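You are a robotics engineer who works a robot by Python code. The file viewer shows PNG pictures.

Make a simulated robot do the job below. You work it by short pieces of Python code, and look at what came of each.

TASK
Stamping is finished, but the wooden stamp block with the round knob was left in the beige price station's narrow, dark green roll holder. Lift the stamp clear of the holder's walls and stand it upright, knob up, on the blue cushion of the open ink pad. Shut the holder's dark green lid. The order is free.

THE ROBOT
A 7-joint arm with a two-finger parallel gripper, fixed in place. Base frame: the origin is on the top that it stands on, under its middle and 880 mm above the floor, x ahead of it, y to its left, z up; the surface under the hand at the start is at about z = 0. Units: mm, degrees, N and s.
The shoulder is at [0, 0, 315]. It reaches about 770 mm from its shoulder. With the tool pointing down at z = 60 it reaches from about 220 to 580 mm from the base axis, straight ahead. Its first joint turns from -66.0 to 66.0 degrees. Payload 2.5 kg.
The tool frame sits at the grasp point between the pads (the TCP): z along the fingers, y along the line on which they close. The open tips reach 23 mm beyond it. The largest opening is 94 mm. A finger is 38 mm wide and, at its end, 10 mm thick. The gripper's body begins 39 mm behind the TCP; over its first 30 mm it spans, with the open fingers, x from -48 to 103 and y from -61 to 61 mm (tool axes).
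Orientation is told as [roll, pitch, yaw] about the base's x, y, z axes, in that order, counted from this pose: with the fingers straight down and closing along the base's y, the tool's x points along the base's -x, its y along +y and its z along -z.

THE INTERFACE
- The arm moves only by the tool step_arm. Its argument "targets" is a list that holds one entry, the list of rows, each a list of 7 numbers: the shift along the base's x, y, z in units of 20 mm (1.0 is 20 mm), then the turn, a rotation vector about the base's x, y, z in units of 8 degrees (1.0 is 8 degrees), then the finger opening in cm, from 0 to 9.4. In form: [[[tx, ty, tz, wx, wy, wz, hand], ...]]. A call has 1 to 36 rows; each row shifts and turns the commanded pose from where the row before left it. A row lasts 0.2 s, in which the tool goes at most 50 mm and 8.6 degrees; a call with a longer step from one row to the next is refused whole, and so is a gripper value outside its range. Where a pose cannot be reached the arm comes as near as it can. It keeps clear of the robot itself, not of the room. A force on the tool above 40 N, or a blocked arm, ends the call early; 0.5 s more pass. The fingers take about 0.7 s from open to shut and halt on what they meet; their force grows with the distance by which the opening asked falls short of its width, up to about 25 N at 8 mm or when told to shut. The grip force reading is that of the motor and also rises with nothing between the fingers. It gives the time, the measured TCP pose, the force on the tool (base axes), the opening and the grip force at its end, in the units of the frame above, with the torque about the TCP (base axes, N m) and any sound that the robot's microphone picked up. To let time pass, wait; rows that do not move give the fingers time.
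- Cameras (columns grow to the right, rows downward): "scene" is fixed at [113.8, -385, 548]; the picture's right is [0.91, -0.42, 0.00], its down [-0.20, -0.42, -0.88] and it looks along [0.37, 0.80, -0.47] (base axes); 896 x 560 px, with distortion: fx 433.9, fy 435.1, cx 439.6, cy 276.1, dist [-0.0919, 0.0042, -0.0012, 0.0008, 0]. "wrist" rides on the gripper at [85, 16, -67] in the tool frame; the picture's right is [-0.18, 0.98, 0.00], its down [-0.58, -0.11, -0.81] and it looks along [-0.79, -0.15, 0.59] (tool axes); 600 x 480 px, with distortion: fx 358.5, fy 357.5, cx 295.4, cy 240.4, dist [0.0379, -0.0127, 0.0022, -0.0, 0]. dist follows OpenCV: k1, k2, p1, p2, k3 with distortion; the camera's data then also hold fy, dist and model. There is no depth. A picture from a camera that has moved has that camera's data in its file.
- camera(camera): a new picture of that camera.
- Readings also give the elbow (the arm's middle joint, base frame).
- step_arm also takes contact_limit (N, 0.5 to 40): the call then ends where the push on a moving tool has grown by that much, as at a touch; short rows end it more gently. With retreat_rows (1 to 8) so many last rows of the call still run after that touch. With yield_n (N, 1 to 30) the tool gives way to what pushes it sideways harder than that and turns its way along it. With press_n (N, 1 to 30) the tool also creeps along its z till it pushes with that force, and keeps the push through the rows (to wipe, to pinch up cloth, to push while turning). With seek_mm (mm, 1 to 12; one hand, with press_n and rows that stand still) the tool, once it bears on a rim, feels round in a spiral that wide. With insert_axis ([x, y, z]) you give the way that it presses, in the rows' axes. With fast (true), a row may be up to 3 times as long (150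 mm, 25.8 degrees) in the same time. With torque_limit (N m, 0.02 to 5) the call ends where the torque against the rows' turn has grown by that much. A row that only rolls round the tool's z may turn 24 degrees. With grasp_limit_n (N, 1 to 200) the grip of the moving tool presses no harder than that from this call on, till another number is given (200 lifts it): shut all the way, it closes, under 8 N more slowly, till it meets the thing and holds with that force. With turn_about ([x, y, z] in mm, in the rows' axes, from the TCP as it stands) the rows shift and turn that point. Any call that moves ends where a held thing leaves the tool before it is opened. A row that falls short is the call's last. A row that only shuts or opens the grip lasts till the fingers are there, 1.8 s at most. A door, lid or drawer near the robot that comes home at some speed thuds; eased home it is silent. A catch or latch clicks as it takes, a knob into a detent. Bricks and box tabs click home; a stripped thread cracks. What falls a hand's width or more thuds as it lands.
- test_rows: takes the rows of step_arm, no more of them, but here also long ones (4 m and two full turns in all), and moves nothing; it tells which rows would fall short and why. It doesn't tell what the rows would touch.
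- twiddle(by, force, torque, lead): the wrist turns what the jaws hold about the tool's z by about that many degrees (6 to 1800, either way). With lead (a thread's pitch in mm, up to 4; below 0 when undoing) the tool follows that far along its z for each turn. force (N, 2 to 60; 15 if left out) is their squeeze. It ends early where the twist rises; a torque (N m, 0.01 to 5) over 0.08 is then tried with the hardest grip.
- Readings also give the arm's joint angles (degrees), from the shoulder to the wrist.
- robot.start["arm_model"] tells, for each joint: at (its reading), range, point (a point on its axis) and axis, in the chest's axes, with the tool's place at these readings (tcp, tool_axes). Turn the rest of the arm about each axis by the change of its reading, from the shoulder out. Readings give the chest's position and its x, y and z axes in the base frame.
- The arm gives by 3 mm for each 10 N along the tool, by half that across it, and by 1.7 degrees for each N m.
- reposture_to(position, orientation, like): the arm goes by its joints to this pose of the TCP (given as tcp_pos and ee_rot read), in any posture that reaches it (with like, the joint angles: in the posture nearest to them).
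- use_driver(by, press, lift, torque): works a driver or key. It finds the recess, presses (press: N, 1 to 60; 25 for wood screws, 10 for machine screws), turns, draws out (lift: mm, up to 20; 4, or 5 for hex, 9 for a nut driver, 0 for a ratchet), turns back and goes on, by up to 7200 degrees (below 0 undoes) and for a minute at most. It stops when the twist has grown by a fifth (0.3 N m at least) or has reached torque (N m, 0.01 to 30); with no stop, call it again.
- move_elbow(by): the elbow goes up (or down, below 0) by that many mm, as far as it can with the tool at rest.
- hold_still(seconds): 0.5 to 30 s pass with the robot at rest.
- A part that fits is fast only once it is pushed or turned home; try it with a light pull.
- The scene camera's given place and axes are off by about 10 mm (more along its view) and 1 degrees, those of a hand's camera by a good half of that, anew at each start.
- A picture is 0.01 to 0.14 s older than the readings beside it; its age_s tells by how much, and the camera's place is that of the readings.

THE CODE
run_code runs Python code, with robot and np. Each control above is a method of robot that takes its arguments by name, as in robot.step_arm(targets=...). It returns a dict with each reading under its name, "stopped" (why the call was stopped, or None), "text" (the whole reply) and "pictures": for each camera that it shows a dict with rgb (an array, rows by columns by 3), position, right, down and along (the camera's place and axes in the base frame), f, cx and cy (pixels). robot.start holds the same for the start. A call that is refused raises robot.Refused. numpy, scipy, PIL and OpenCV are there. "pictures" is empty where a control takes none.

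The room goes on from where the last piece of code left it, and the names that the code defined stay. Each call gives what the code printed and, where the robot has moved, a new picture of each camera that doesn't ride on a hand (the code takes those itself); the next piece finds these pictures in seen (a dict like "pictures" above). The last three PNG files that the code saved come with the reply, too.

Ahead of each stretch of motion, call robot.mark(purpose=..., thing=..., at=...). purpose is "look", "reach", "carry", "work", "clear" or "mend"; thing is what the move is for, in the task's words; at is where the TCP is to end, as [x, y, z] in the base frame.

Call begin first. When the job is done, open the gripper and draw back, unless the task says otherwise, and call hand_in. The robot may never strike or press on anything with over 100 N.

Request:
begin()

```text
The code runs in /workdir/runs/start0.
time_s: 0.0
tcp_pos: [259.5, 206.4, 428.0]
ee_rot: [0.0, 0.0, 0.0]
ft_force: [-0.4, 0.1, -0.3]
moment: [0.03, 0.02, 0.01]
width: 94.1
grip_force: 0.0
joint angles: [-37.4, 0.6, 1.2, 97.6, 0.0, 81.8, 38.6]
elbow: [23.0, 18.8, 615.5]
chest position: [0.1, 0.2, 315.0]
chest axes: [[1.0, 0.0, 0.0], [0.0, 1.0, 0.0], [0.0, 0.0, 1.0]]
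at 0 s; pictures: scene
```

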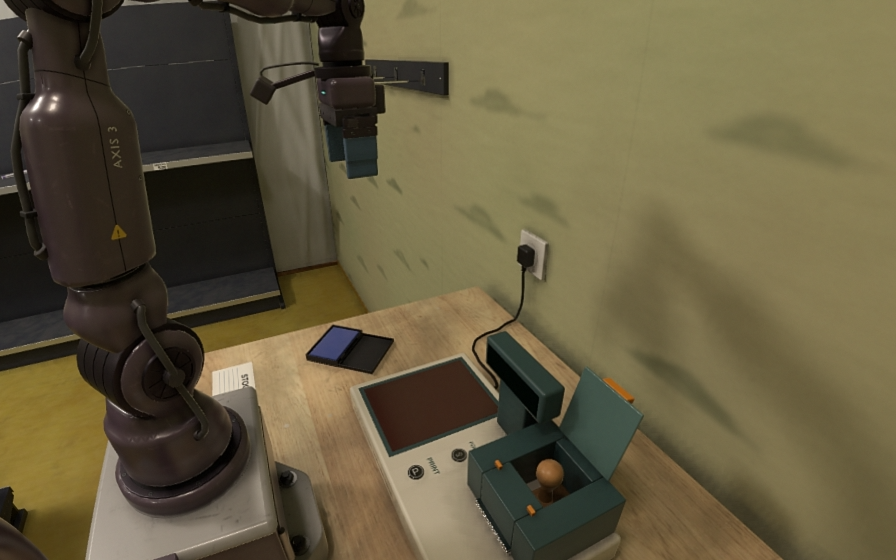

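```python
from PIL import Image
import cv2
print(robot.start.keys())
print(robot.start['arm_model'])
p=robot.start['pictures']['scene']
print({k:v for k,v in p.items() if k!='rgb'})
im=Image.fromarray(p['rgb'])
im.crop((430,310,690,560)).resize((1300,1250),Image.LANCZOS).save('a.png')
im.crop((280,300,420,390)).resize((1120,720),Image.LANCZOS).save('b.png')
w=robot.camera(camera='wrist')
w0=w['pictures']['wrist']
print({k:v for k,v in w0.items() if k!='rgb'})
Image.fromarray(w0['rgb']).save('c.png')
```

```text
dict_keys(['stopped', 'text', 'time_s', 'tcp_pos', 'ee_rot', 'ft_force', 'moment', 'width', 'grip_force', 'joint angles', 'elbow', 'chest position', 'chest axes', 'pictures', 'arm_model'])
{'at': [-37.4, 0.58, 1.23, 97.63, -0.01, 81.8, 38.62], 'range': [[-64.0, 64.0], [-84.0, 118.0], [-147.0, 147.0], [2.0, 147.0], [-164.0, 164.0], [-115.0, 115.0], [-172.0, 172.0]], 'point': [[0.0, 0.0, -115.0], [0.0, 0.0, 0.0], [0.7, 0.6, 90.0], [23.8, 18.9, 299.7], [101.1, 80.7, 313.1], [258.8, 206.7, 284.0], [258.8, 206.7, 220.0]], 'axis': [[0.0, 0.0, -1.0], [-0.6074, 0.7944, 0.0], [0.008, 0.0062, 0.9999], [-0.6243, 0.7812, 0.0002], [0.7732, 0.6179, -0.1428], [-0.6243, 0.7812, 0.0001], [-0.0002, -0.0001, -1.0]], 'slides': [False, False, False, False, False, False, False], 'tcp': [258.8, 206.7, 113.0], 'tool_axes': [[-1.0, -0.0002, 0.0002], [-0.0002, 1.0, -0.0001], [-0.0002, -0.0001, -1.0]]}
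{'position': array([ 113.8, -385. ,  548. ]), 'right': array([ 0.9082, -0.4186,  0.    ]), 'down': array([-0.1955, -0.4241, -0.8842]), 'along': array([ 0.3702,  0.803 , -0.467 ]), 'f': 433.9, 'cx': 439.6, 'cy': 276.1, 'fy': 435.1, 'dist': array([-0.0919,  0.0042, -0.0012,  0.0008,  0.    ]), 'model': 'radial', 'age_s': 0.045}
{'position': array([174.5, 222.1, 495. ]), 'right': array([ 1.847e-01,  9.828e-01, -6.000e-04]), 'down': array([ 0.581 , -0.1087,  0.8066]), 'along': array([ 0.7927, -0.1493, -0.5911]), 'f': 358.5, 'cx': 295.4, 'cy': 240.4, 'fy': 357.5, 'dist': array([ 0.0379, -0.0127,  0.0022, -0.    ,  0.    ]), 'model': 'radial', 'age_s': 0.021}
at 0 s; pictures: a.png, b.png, c.png
```

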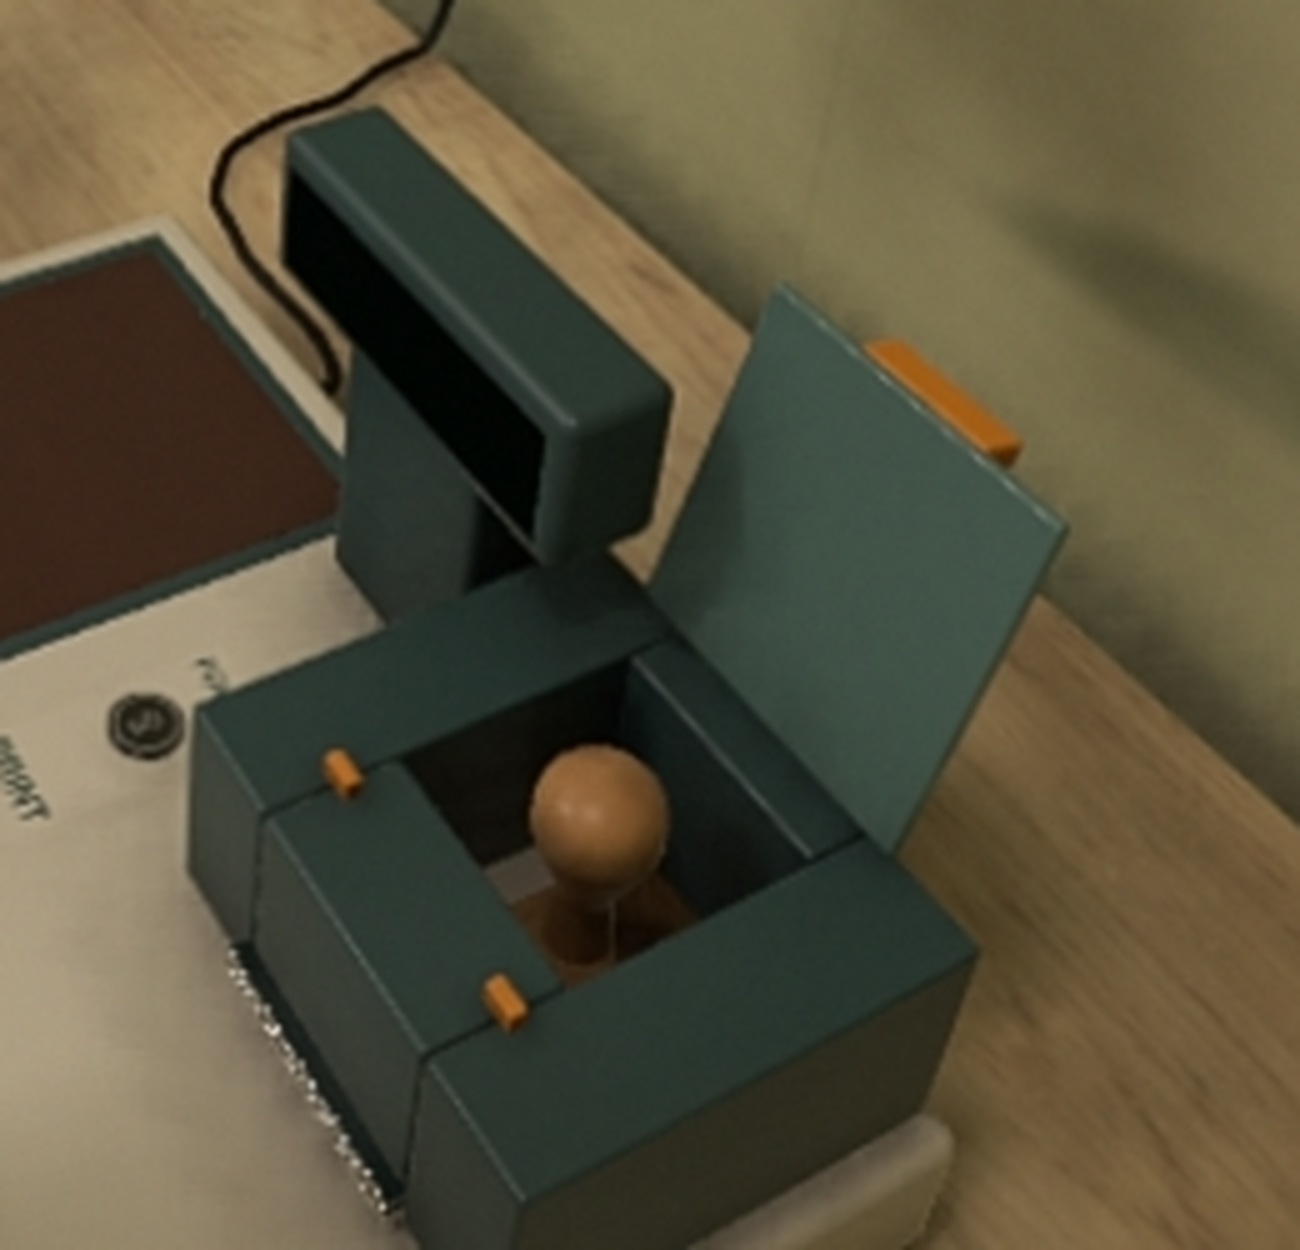

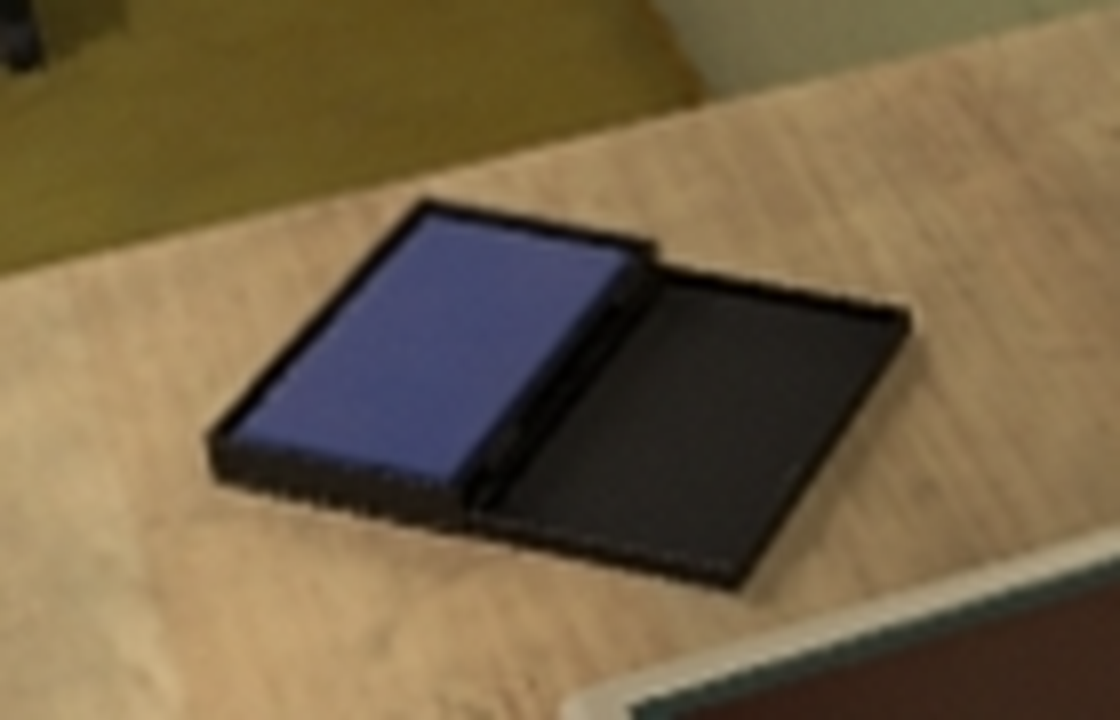

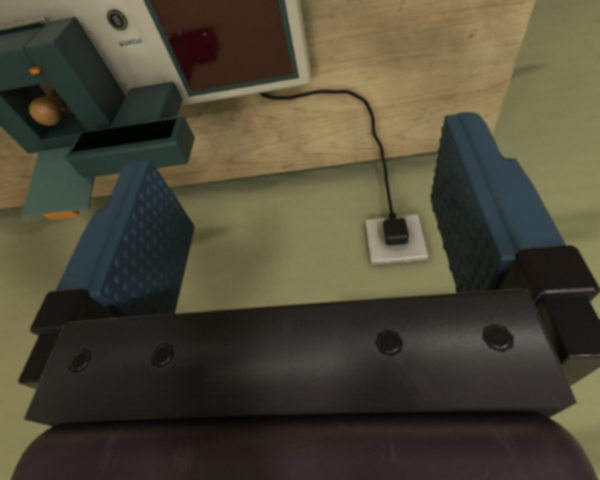

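```python
s0=p
def ray(p,u,v):
    K=np.array([[p['f'],0,p['cx']],[0,p['fy'],p['cy']],[0,0,1]])
    x,y=cv2.undistortPointsIter(np.array([[[u,v]]],float),K,np.array(p['dist']),None,None,(3,100,1e-9))[0,0]
    d=np.array(p['right'])*x+np.array(p['down'])*y+np.array(p['along'])
    return np.array(p['position'],float),d/np.linalg.norm(d)
def onz(p,u,v,z):
    o,d=ray(p,u,v); return o+d*(z-o[2])/d[2]
def proj(p,P):
    P=np.atleast_2d(np.array(P,float))-p['position']
    R=np.array([p['right'],p['down'],p['along']])
    K=np.array([[p['f'],0,p['cx']],[0,p['fy'],p['cy']],[0,0,1]])
    return cv2.projectPoints(P@R.T,np.zeros(3),np.zeros(3),K,np.array(p['dist']))[0][:,0]
def tri(*obs):
    A=np.zeros((3,3));b=np.zeros(3);rs=[]
    for p,u,v in obs:
        o,d=ray(p,u,v);M=np.eye(3)-np.outer(d,d);A+=M;b+=M@o;rs.append((o,M))
    X=np.linalg.solve(A,b)
    return X.round(1),[round(float(np.linalg.norm(M@(X-o))),1) for o,M in rs]
def crop(p,box,s,name,gamma=1.0,grid=10):
    a=p['rgb'].astype(float)/255
    a=(a**gamma*255).astype(np.uint8)
    im=Image.fromarray(a).crop(box).resize(((box[2]-box[0])*s,(box[3]-box[1])*s),Image.BICUBIC)
    a=np.array(im).copy()
    if grid:
        for u in range((box[0]//grid+1)*grid,box[2],grid):
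            x=int((u-box[0]+.5)*s); cv2.line(a,(x,0),(x,8),(255,255,0),1)
            if u%(2*grid)==0: cv2.putText(a,str(u),(x-12,22),0,.45,(255,255,0),1)
        for v in range((box[1]//grid+1)*grid,box[3],grid):
            y=int((v-box[1]+.5)*s); cv2.line(a,(0,y),(8,y),(255,255,0),1)
            if v%(2*grid)==0: cv2.putText(a,str(v),(10,y+4),0,.45,(255,255,0),1)
    Image.fromarray(a).save(name)
crop(w0,(0,0,210,230),6,'a.png',0.7)
crop(s0,(455,350,655,560),6,'b.png',0.6)
print(tri((s0,549.5,473),(w0,44.5,111)))
print(tri((s0,498.5,464.5),(w0,35.5,71)))
```

```text
(array([ 378.6, -131. ,   99.8]), [1.6, 1.6])
(array([327.9, -97.4, 106.4]), [3.1, 3.1])
at 0 s; pictures: a.png, b.png
```

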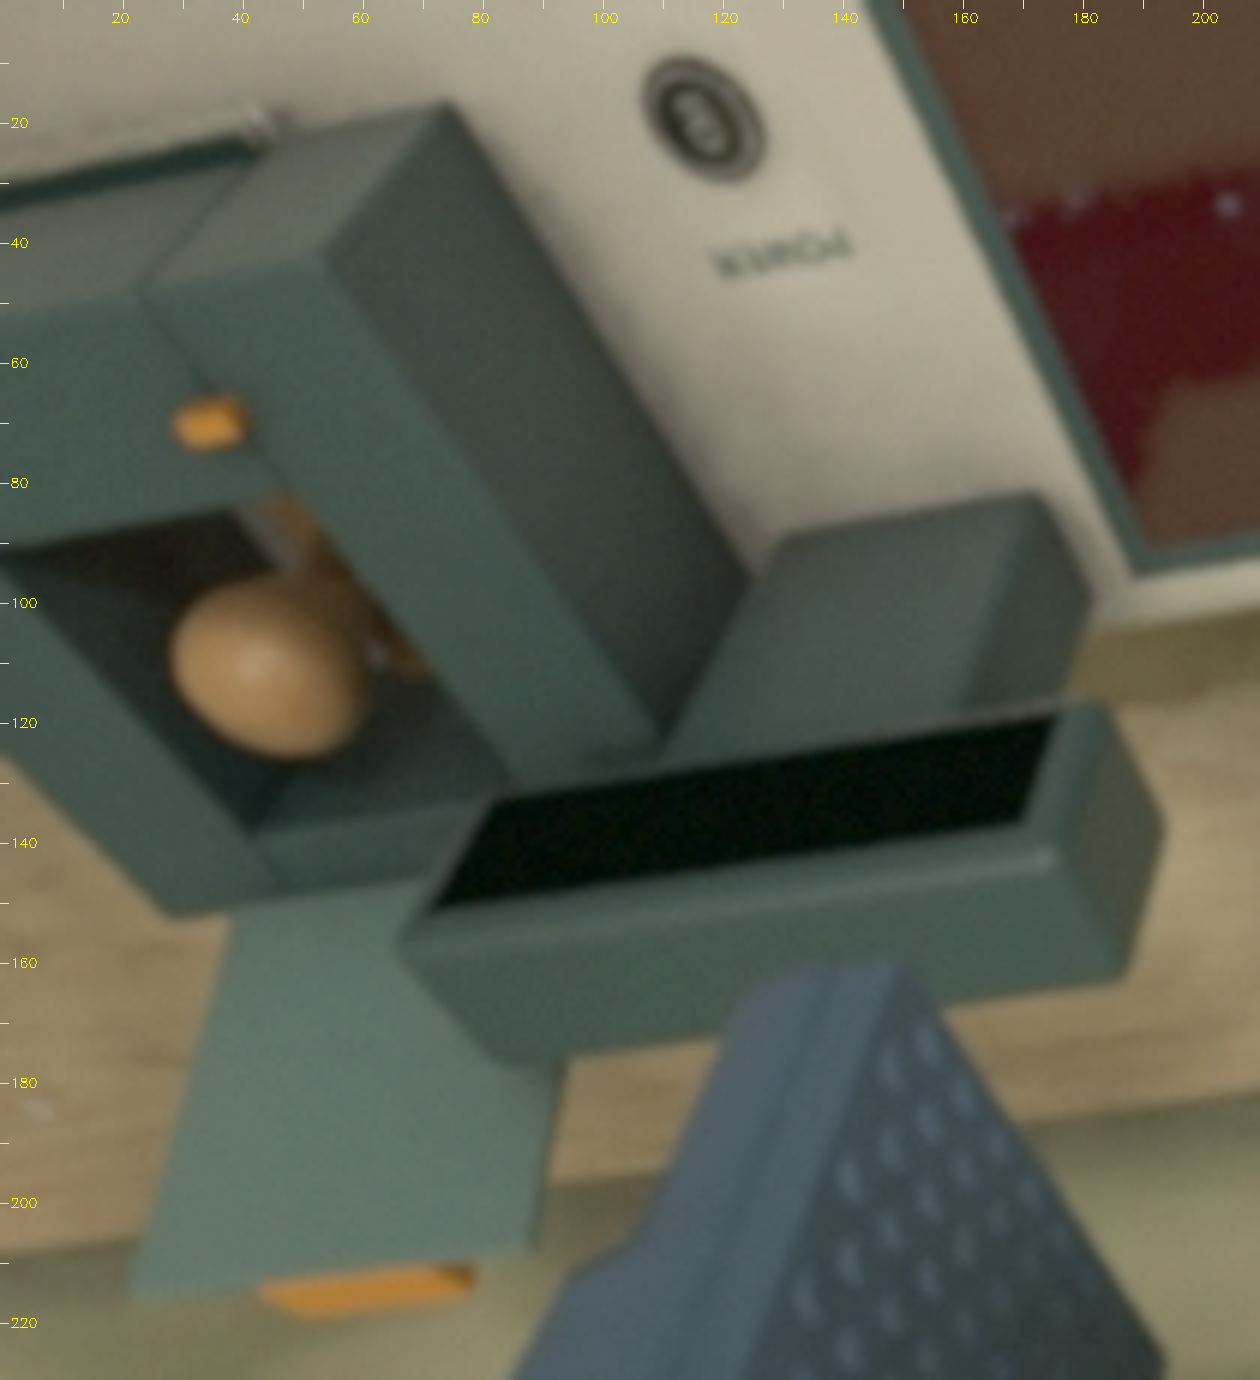

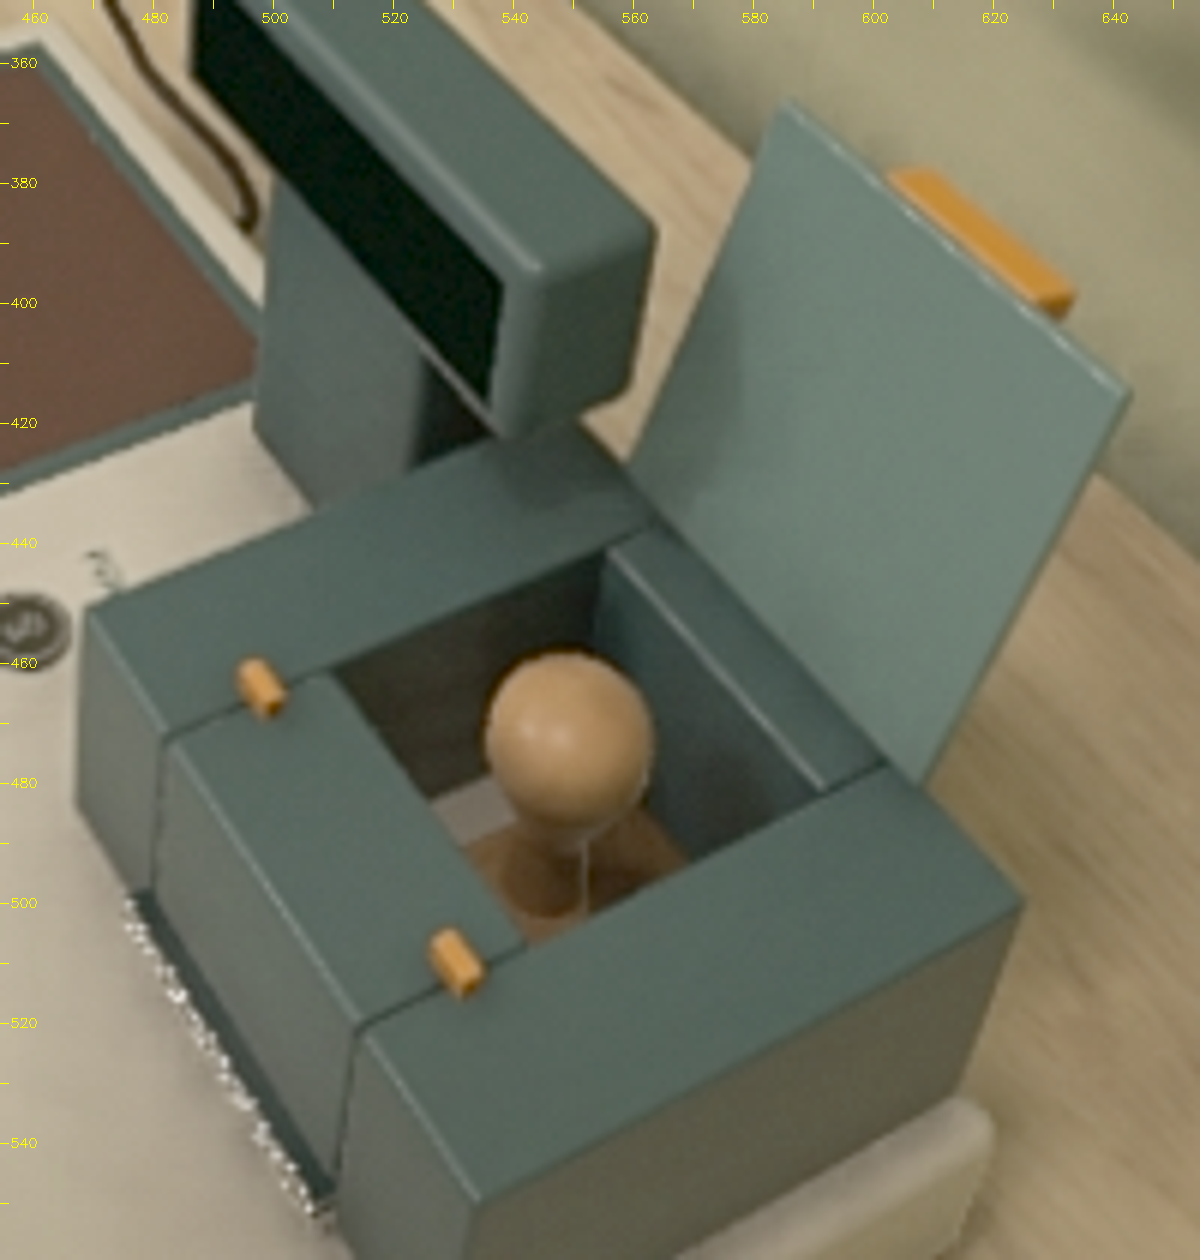

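```python
def S(x,y): return (s0,455+x/6-.5,350+y/6-.5)
def W(x,y): return (w0,x/6-.5,y/6-.5)
pairs={
'top front +y corner':(S(88,608),W(325,262)),
'seam front +y':(S(165,738),W(140,292)),
'bottom front +y':(S(76,805),W(450,100)),
'well front +y':(S(328,668),W(285,490)),
'well back -y':(S(825,792),W(243,832)),
'well front -y':(S(528,945),W(-10,555)),
'seam back -y':(S(887,762),W(288,890)),
'top back -y':(S(1025,902),W(170,920)),
'lid top +y':(S(787,100),W(535,1250)),
'lid top -y':(S(1130,395),W(130,1302)),
'power':(S(25,630),W(704,120)),
'disp top front -y':(S(540,268),W(398,945)),
'disp top back -y':(S(657,228),W(500,1068)),
}
for k,v in pairs.items(): print(k,tri(*v))
print('plug',tri((s0,526,254),(w0,396,231)))
print('scale corner',tri((s0,461.5,357),(w0,296.5,78)))
for z in (105,110):
  print(z)
  for k,v in dict(a=S(328,668),b=S(608,548),c=S(825,792),d=S(528,945),e=S(88,608),f=S(482,1200),g=S(1025,902),h=S(578,420)).items(): print(k,onz(*v,z).round(1))
for x,y in [(432,215),(632,255),(455,482),(232,437)]:
    print(onz(s0,280+x/8-.5,300+y/8-.5,12).round(1))
```

```text
top front +y corner (array([307.3, -60.5, 101.4]), [2.8, 2.8])
seam front +y (array([306.1, -95.8, 101.4]), [2.9, 2.9])
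bottom front +y (array([306.6, -61.6,  37.3]), [3.2, 3.2])
well front +y (array([343. , -96.6, 103.3]), [2.0, 2.0])
well back -y (array([ 413.7, -165.2,  102.2]), [0.2, 0.2])
well front -y (array([ 345.3, -164.7,   99.9]), [2.9, 2.9])
seam back -y (array([ 428.7, -166.1,  103.5]), [0.2, 0.2])
top back -y (array([ 433. , -201.3,  100.5]), [0.6, 0.6])
lid top +y (array([451.4, -84. , 204.2]), [0.7, 0.7])
lid top -y (array([ 452. , -175.9,  203.5]), [0.4, 0.4])
power (array([317.5, -14.9,  39.4]), [3.3, 3.3])
disp top front -y (array([394.6, -81. , 178.6]), [0.4, 0.4])
disp top back -y (array([424.4, -82. , 179.1]), [1.4, 1.4])
plug (array([626.6, 292.2, 161.8]), [0.7, 0.7])
scale corner (array([420.5, 176.6,  44.4]), [3.6, 3.6])
105
a [339.8 -98.2 105. ]
b [411.  -97.9 105. ]
c [ 411.5 -166.6  105. ]
d [ 339.4 -167.8  105. ]
e [302.7 -63.7 105. ]
f [ 303.7 -204.4  105. ]
g [ 429.1 -203.3  105. ]
h [427.8 -65.  105. ]
110
a [ 337.3 -101.4  110. ]
b [ 407.7 -101.1  110. ]
c [ 408.2 -169.1  110. ]
d [ 336.9 -170.2  110. ]
e [300.5 -67.3 110. ]
f [ 301.6 -206.5  110. ]
g [ 425.5 -205.3  110. ]
h [424.3 -68.6 110. ]
[230.  420.6  12. ]
[275.1 379.7  12. ]
[209.5 304.1  12. ]
[162.2 344.3  12. ]
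at 0 s; pictures: none, as the robot has not moved
```

```python
crop(s0,(240,0,420,190),7,'a.png',0.55)
a=np.array(Image.open('a.png')).copy()
tcp=np.array(robot.start['tcp_pos'])
def draw(a,p,box,s,P,Q,c=(255,0,0)):
    uv=(proj(p,[P,Q])-np.array(box[:2])+.5)*s
    cv2.line(a,tuple(uv[0].astype(int)),tuple(uv[1].astype(int)),c,1)
import itertools
def drawbox(a,p,box,s,lo,hi,c=(255,0,0),T=lambda x:x):
    cs=list(itertools.product(*zip(lo,hi)))
    for i in range(8):
        for j in range(i):
            if bin(i^j).count('1')==1: draw(a,p,box,s,T(np.array(cs[i],float)),T(np.array(cs[j],float)),c)
drawbox(a,s0,(240,0),7,tcp+[-103,-61,39],tcp+[48,61,69])
drawbox(a,s0,(240,0),7,tcp+[-19,-57,-23],tcp+[19,-47,23],(0,255,0))
drawbox(a,s0,(240,0),7,tcp+[-19,47,-23],tcp+[19,57,23],(0,255,0))
Image.fromarray(a).save('b.png')
crop(w0,(0,0,600,480),2,'c.png',0.6,20)
for uv in [(66,322),(530,290),(576,403),(26,418)]:
    print(onz(w0,*uv,428+39)-tcp)
```

```text
[-29.95762113 -38.42985717  39.        ]
[-27.44268568  42.99277697  39.        ]
[57.16956375 81.82366699 39.        ]
[  45.92659942 -113.15127666   39.        ]
at 0 s; pictures: a.png, b.png, c.png
```

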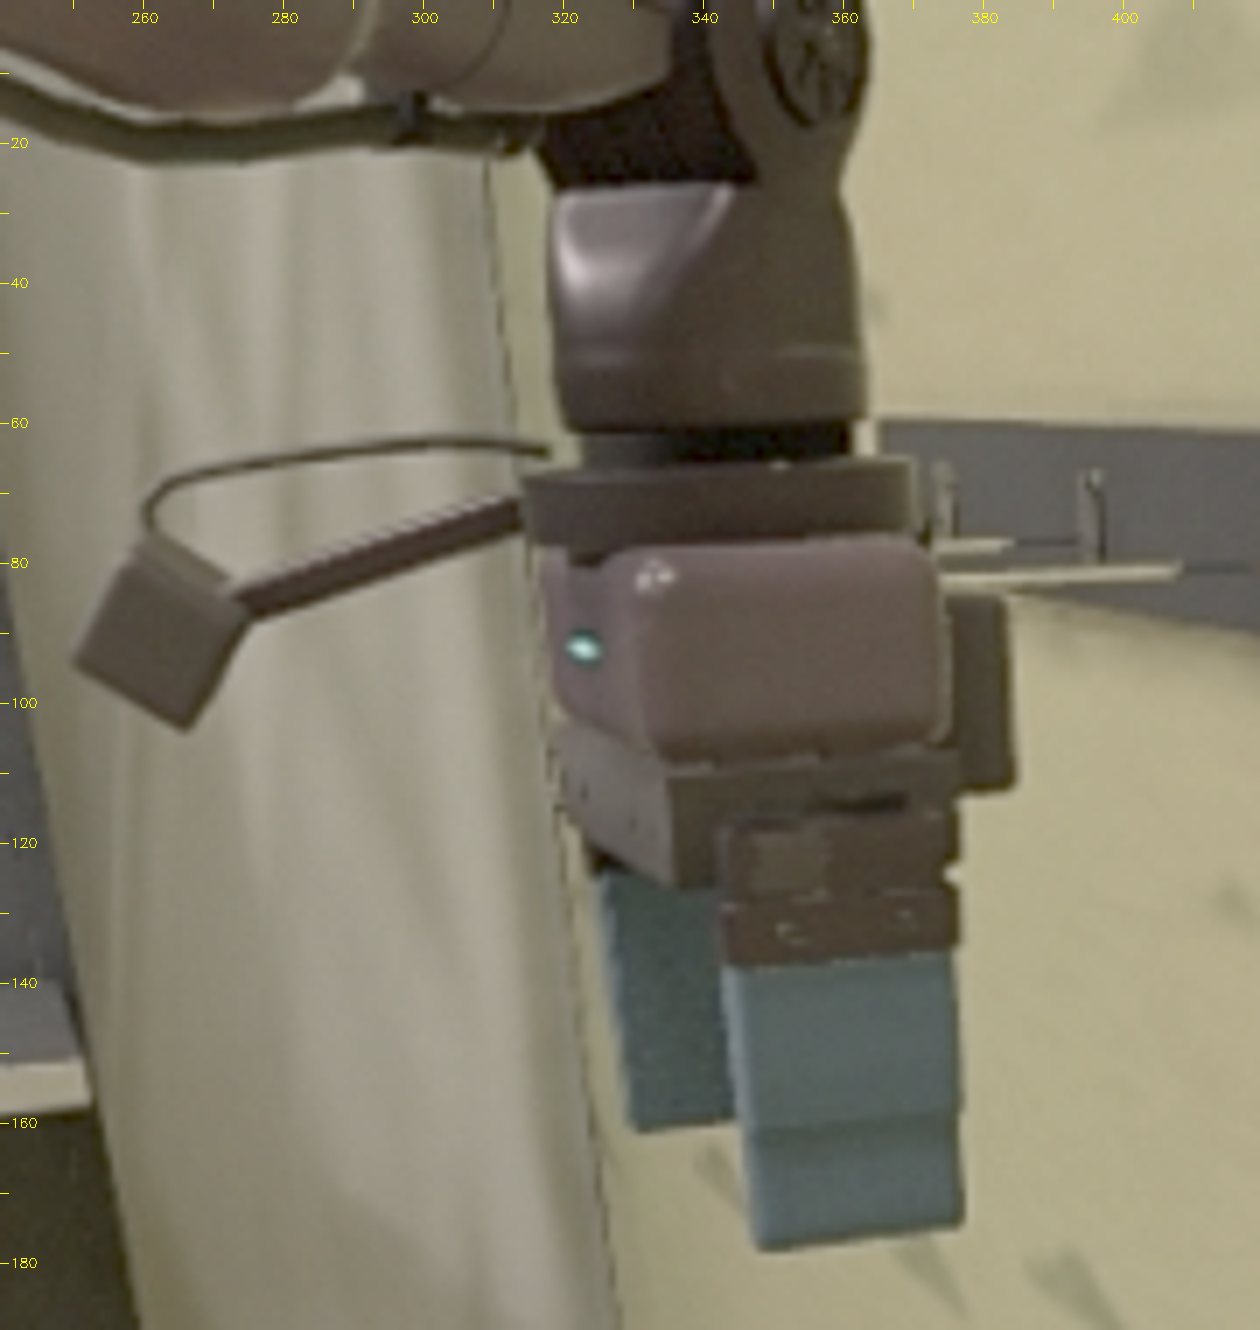

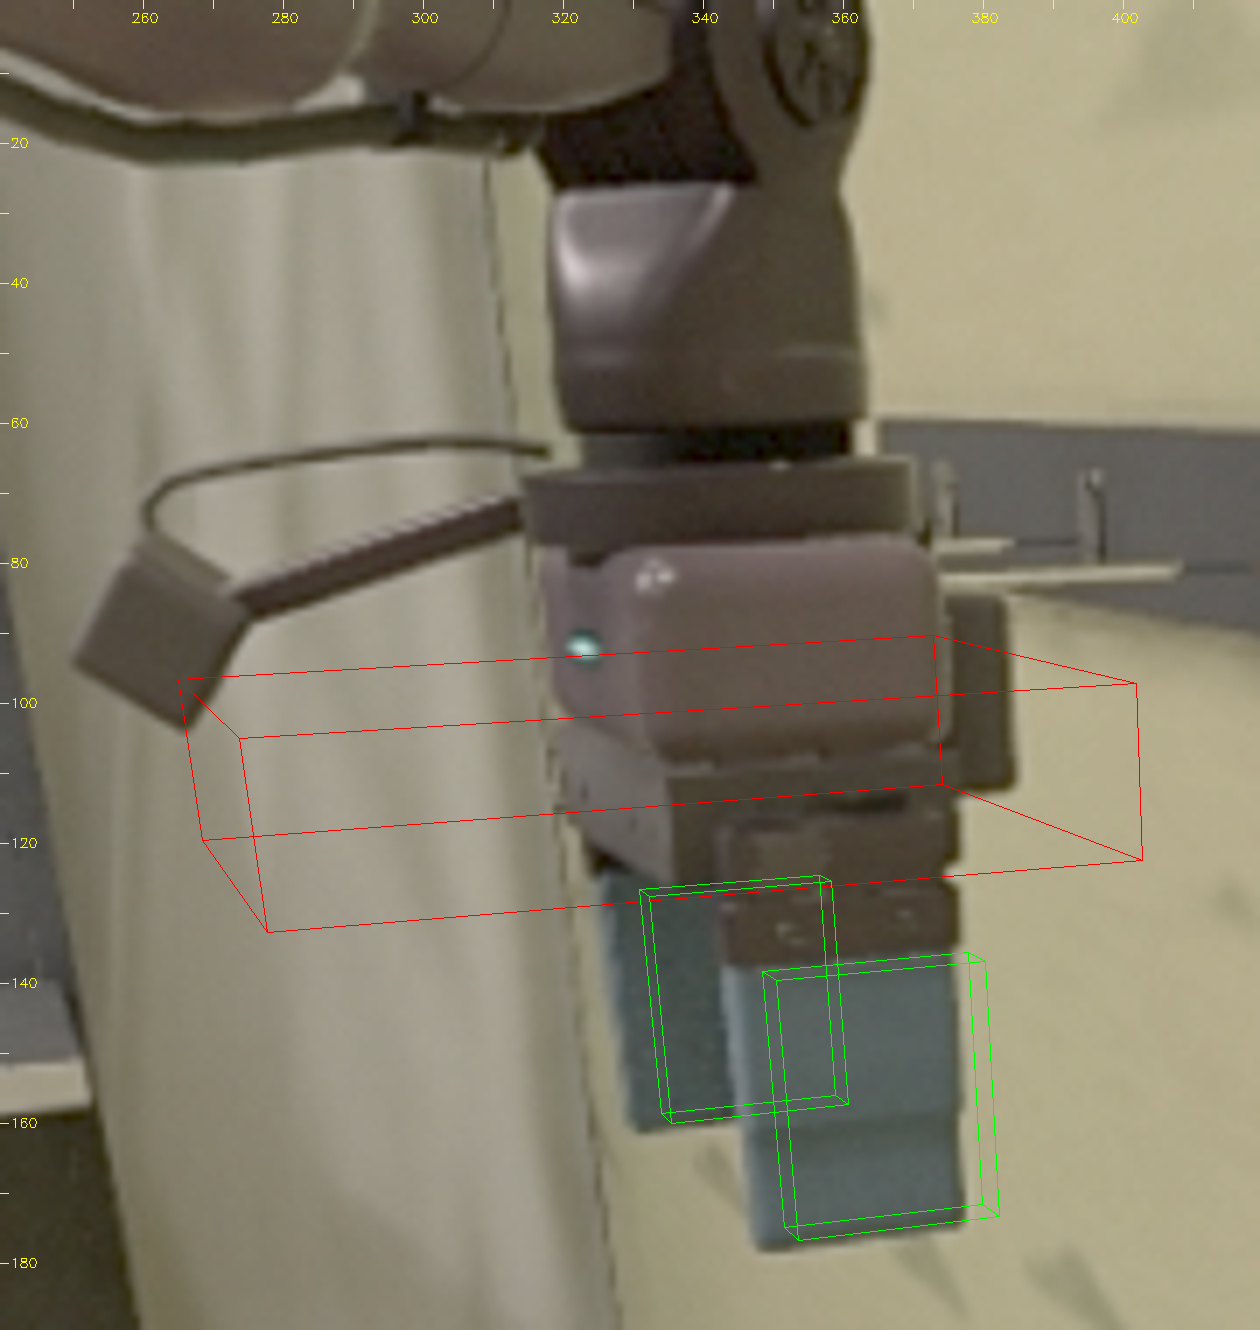

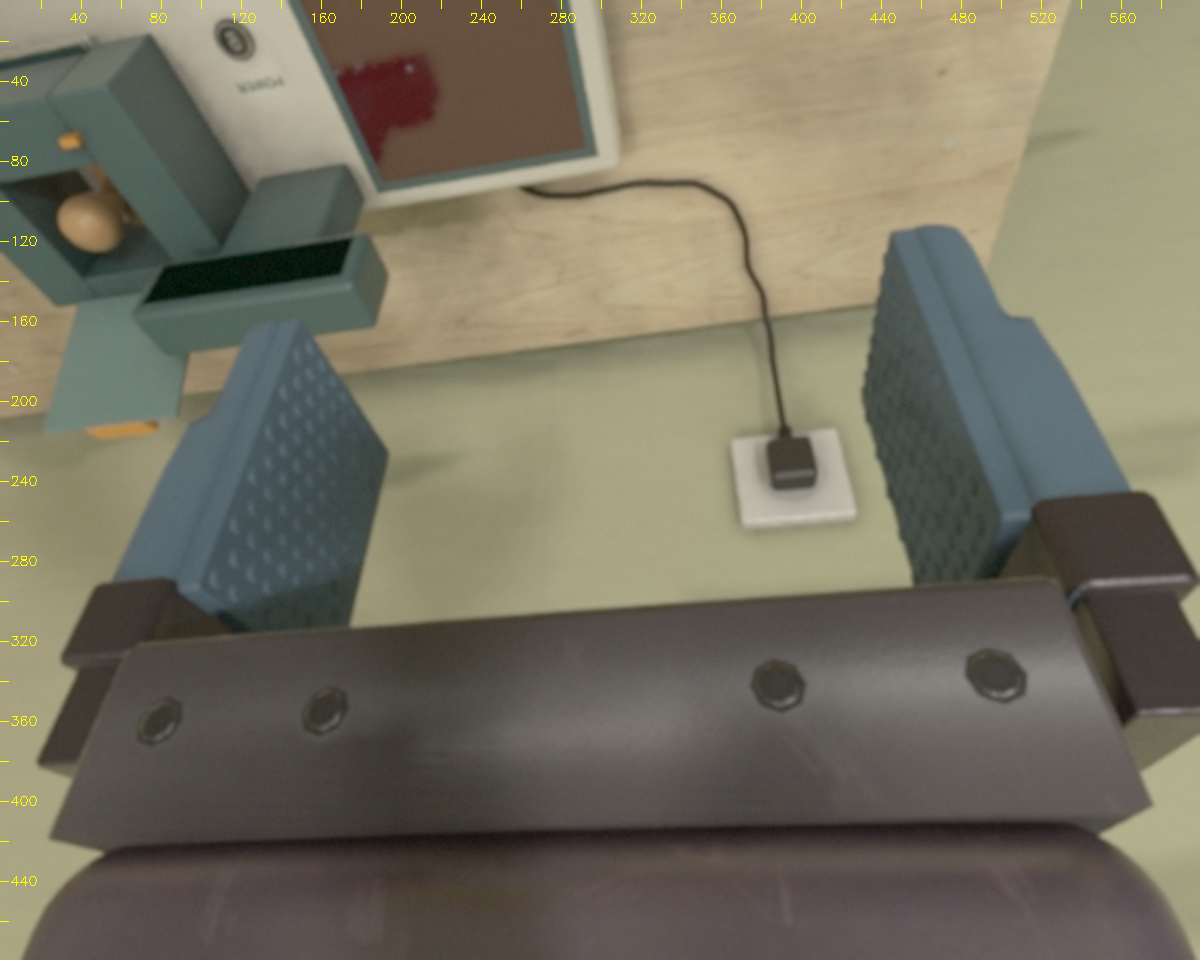

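```python
from scipy.spatial.transform import Rotation as Ro, Slerp
from scipy.interpolate import CubicSpline, PchipInterpolator
cmd={'p':np.array(robot.start['tcp_pos'],float),'R':Ro.identity(),'w':9.4}
def E(r,p,y): return Ro.from_euler('xyz',[r,p,y],degrees=True)
def rows_from(Ps,Rs,Ws):
    rows=[];p=cmd['p'];R=cmd['R']
    for P,Q,w in zip(Ps,Rs,Ws):
        rows.append([*((np.array(P)-p)/20),*((Q*R.inv()).as_rotvec(degrees=True)/8),float(w)]);p=np.array(P);R=Q
    return [[float(x) for x in r] for r in rows]
def ease(n):
    t=np.arange(1,n+1)/n; return t*t*(3-2*t)
def line(P,R=None,w=None,n=10,e=True):
    R=cmd['R'] if R is None else R; w=cmd['w'] if w is None else w
    s=ease(n) if e else np.arange(1,n+1)/n
    sl=Slerp([0,1],Ro.concatenate([cmd['R'],R]))
    return [cmd['p']+(np.array(P)-cmd['p'])*k for k in s],[sl(k) for k in s],[cmd['w']+(w-cmd['w'])*k for k in s]
def run(Ps,Rs,Ws,**kw):
    r=robot.step_arm(targets=[rows_from(Ps,Rs,Ws)],**kw)
    if r['stopped']:
        cmd['p']=np.array(r['tcp_pos'],float);cmd['R']=E(*r['ee_rot'])
    else:
        cmd['p']=np.array(Ps[-1],float);cmd['R']=Rs[-1]
    cmd['w']=Ws[-1]
    print(r['text']);return r
def wr(): return robot.camera(camera='wrist')['pictures']['wrist']
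def sc(): return robot.camera(camera='scene')['pictures']['scene']
pl=line([372,-131,205],w=4.6,n=16)
print(robot.test_rows(targets=[rows_from(*pl)])['text'])
robot.mark(purpose='reach',thing='wooden stamp block',at=[378,-131,108])
r=run(*pl)
w1=wr();crop(w1,(0,0,600,480),2,'a.png',0.6,20)
```

```text
every row is in reach
time_s: 3.6
tcp_pos: [370.3, -131.2, 205.8]
ee_rot: [-0.1, 0.1, 0.0]
ft_force: [0.1, 0.0, 0.6]
moment: [0.03, 0.0, 0.0]
width: 45.9
grip_force: 0.1
joint angles: [3.7, 28.6, -19.4, 107.8, 12.7, 45.9, -29.8]
elbow: [164.2, -20.4, 568.1]
joints allow a turn about the tool's z of: [240.0, -180.0]
chest position: [0.1, 0.2, 315.0]
chest axes: [[1.0, 0.0, 0.0], [0.0, 1.0, 0.0], [0.0, 0.0, 1.0]]
at 4 s; pictures: scene, a.png
```

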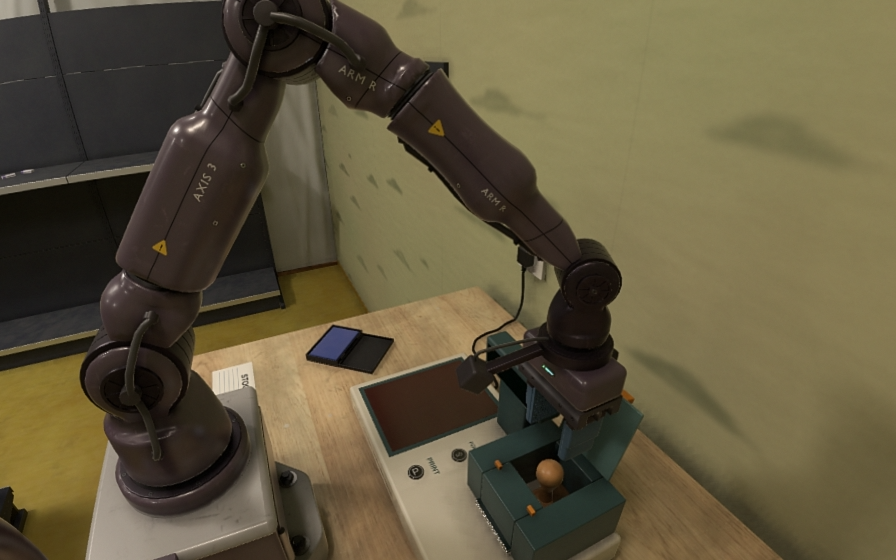

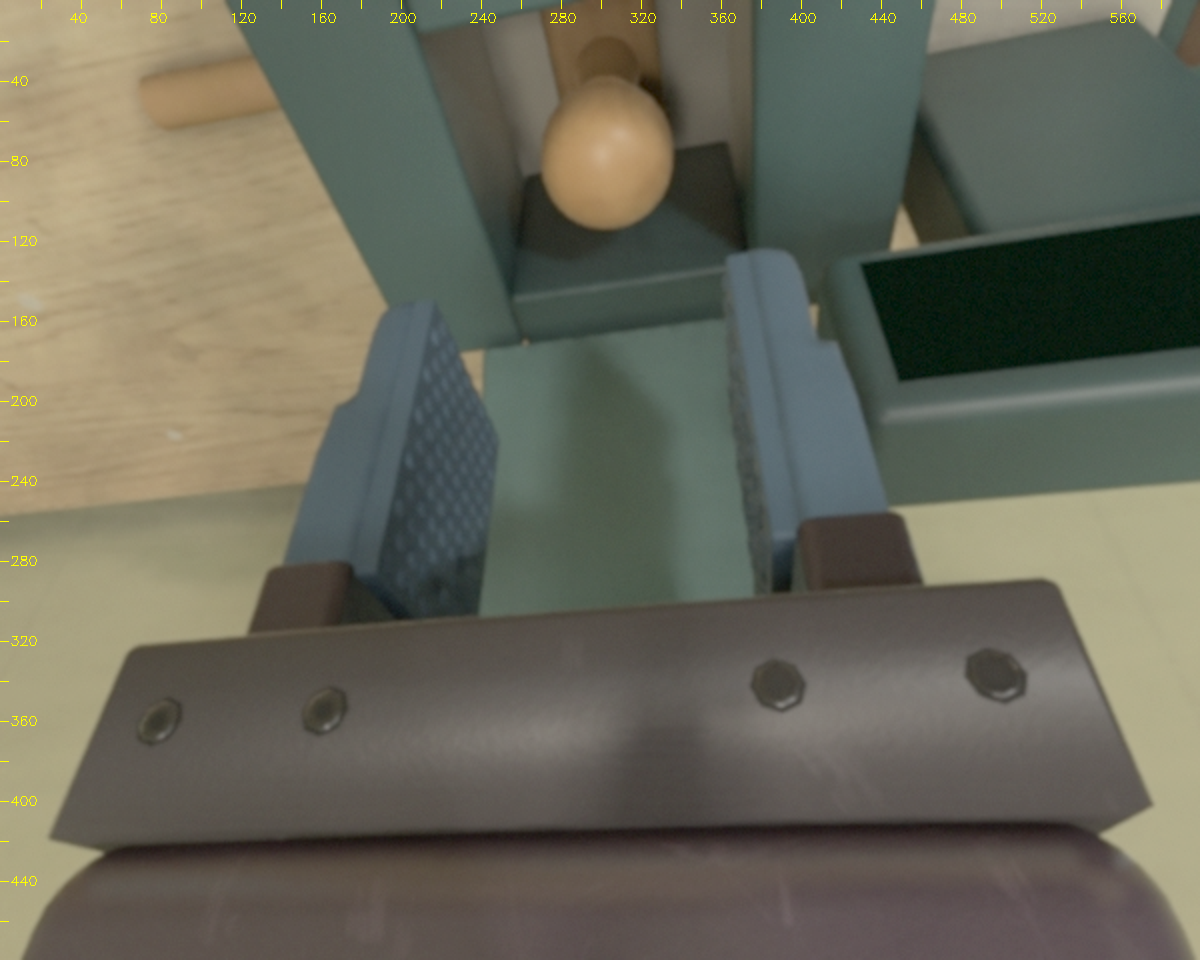

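```python
s1=seen['scene'];r1=r
print({k:v for k,v in w1.items() if k in('position','right','down','along')})
print(tri((s0,549.5,473),(w0,44.5,111),(w1,303.5,76)))
print(tri((w0,44.5,111),(w1,303.5,76)))
print(tri((s0,549.5,473),(w1,303.5,76)))
crop(w1,(180,0,450,240),5,'a.png',0.7)
crop(s1,(500,340,650,520),7,'b.png',0.55)
t1=np.array(r1['tcp_pos'])
print(proj(w1,[t1+[-19,-23,-23],t1+[19,-23,-23],t1+[-19,23,-23],t1+[19,23,-23]]))
print(proj(w0,[tcp+[-19,-47,-23],tcp+[19,-47,-23],tcp+[-19,47,-23],tcp+[19,47,-23]]))
```

```text
{'position': array([ 286.1, -116.9,  272.9]), 'right': array([ 1.834e-01,  9.830e-01, -7.000e-04]), 'down': array([ 0.5827, -0.1082,  0.8055]), 'along': array([ 0.7917, -0.1481, -0.5927])}
(array([ 379.3, -130.8,  100.2]), [2.4, 0.8, 1.6])
(array([ 380. , -130.5,  101.4]), [0.4, 0.4])
(array([ 379.5, -130.6,   99. ]), [2.0, 2.0])
[[215.20682222 141.37701444]
 [250.31864628 219.03849992]
 [366.79251327 117.58766737]
 [369.29728902 204.63580423]]
[[140.17272395 154.59131155]
 [190.35515282 227.22666225]
 [449.69535782 105.94855326]
 [433.04810464 197.79635504]]
at 4 s; pictures: a.png, b.png
```

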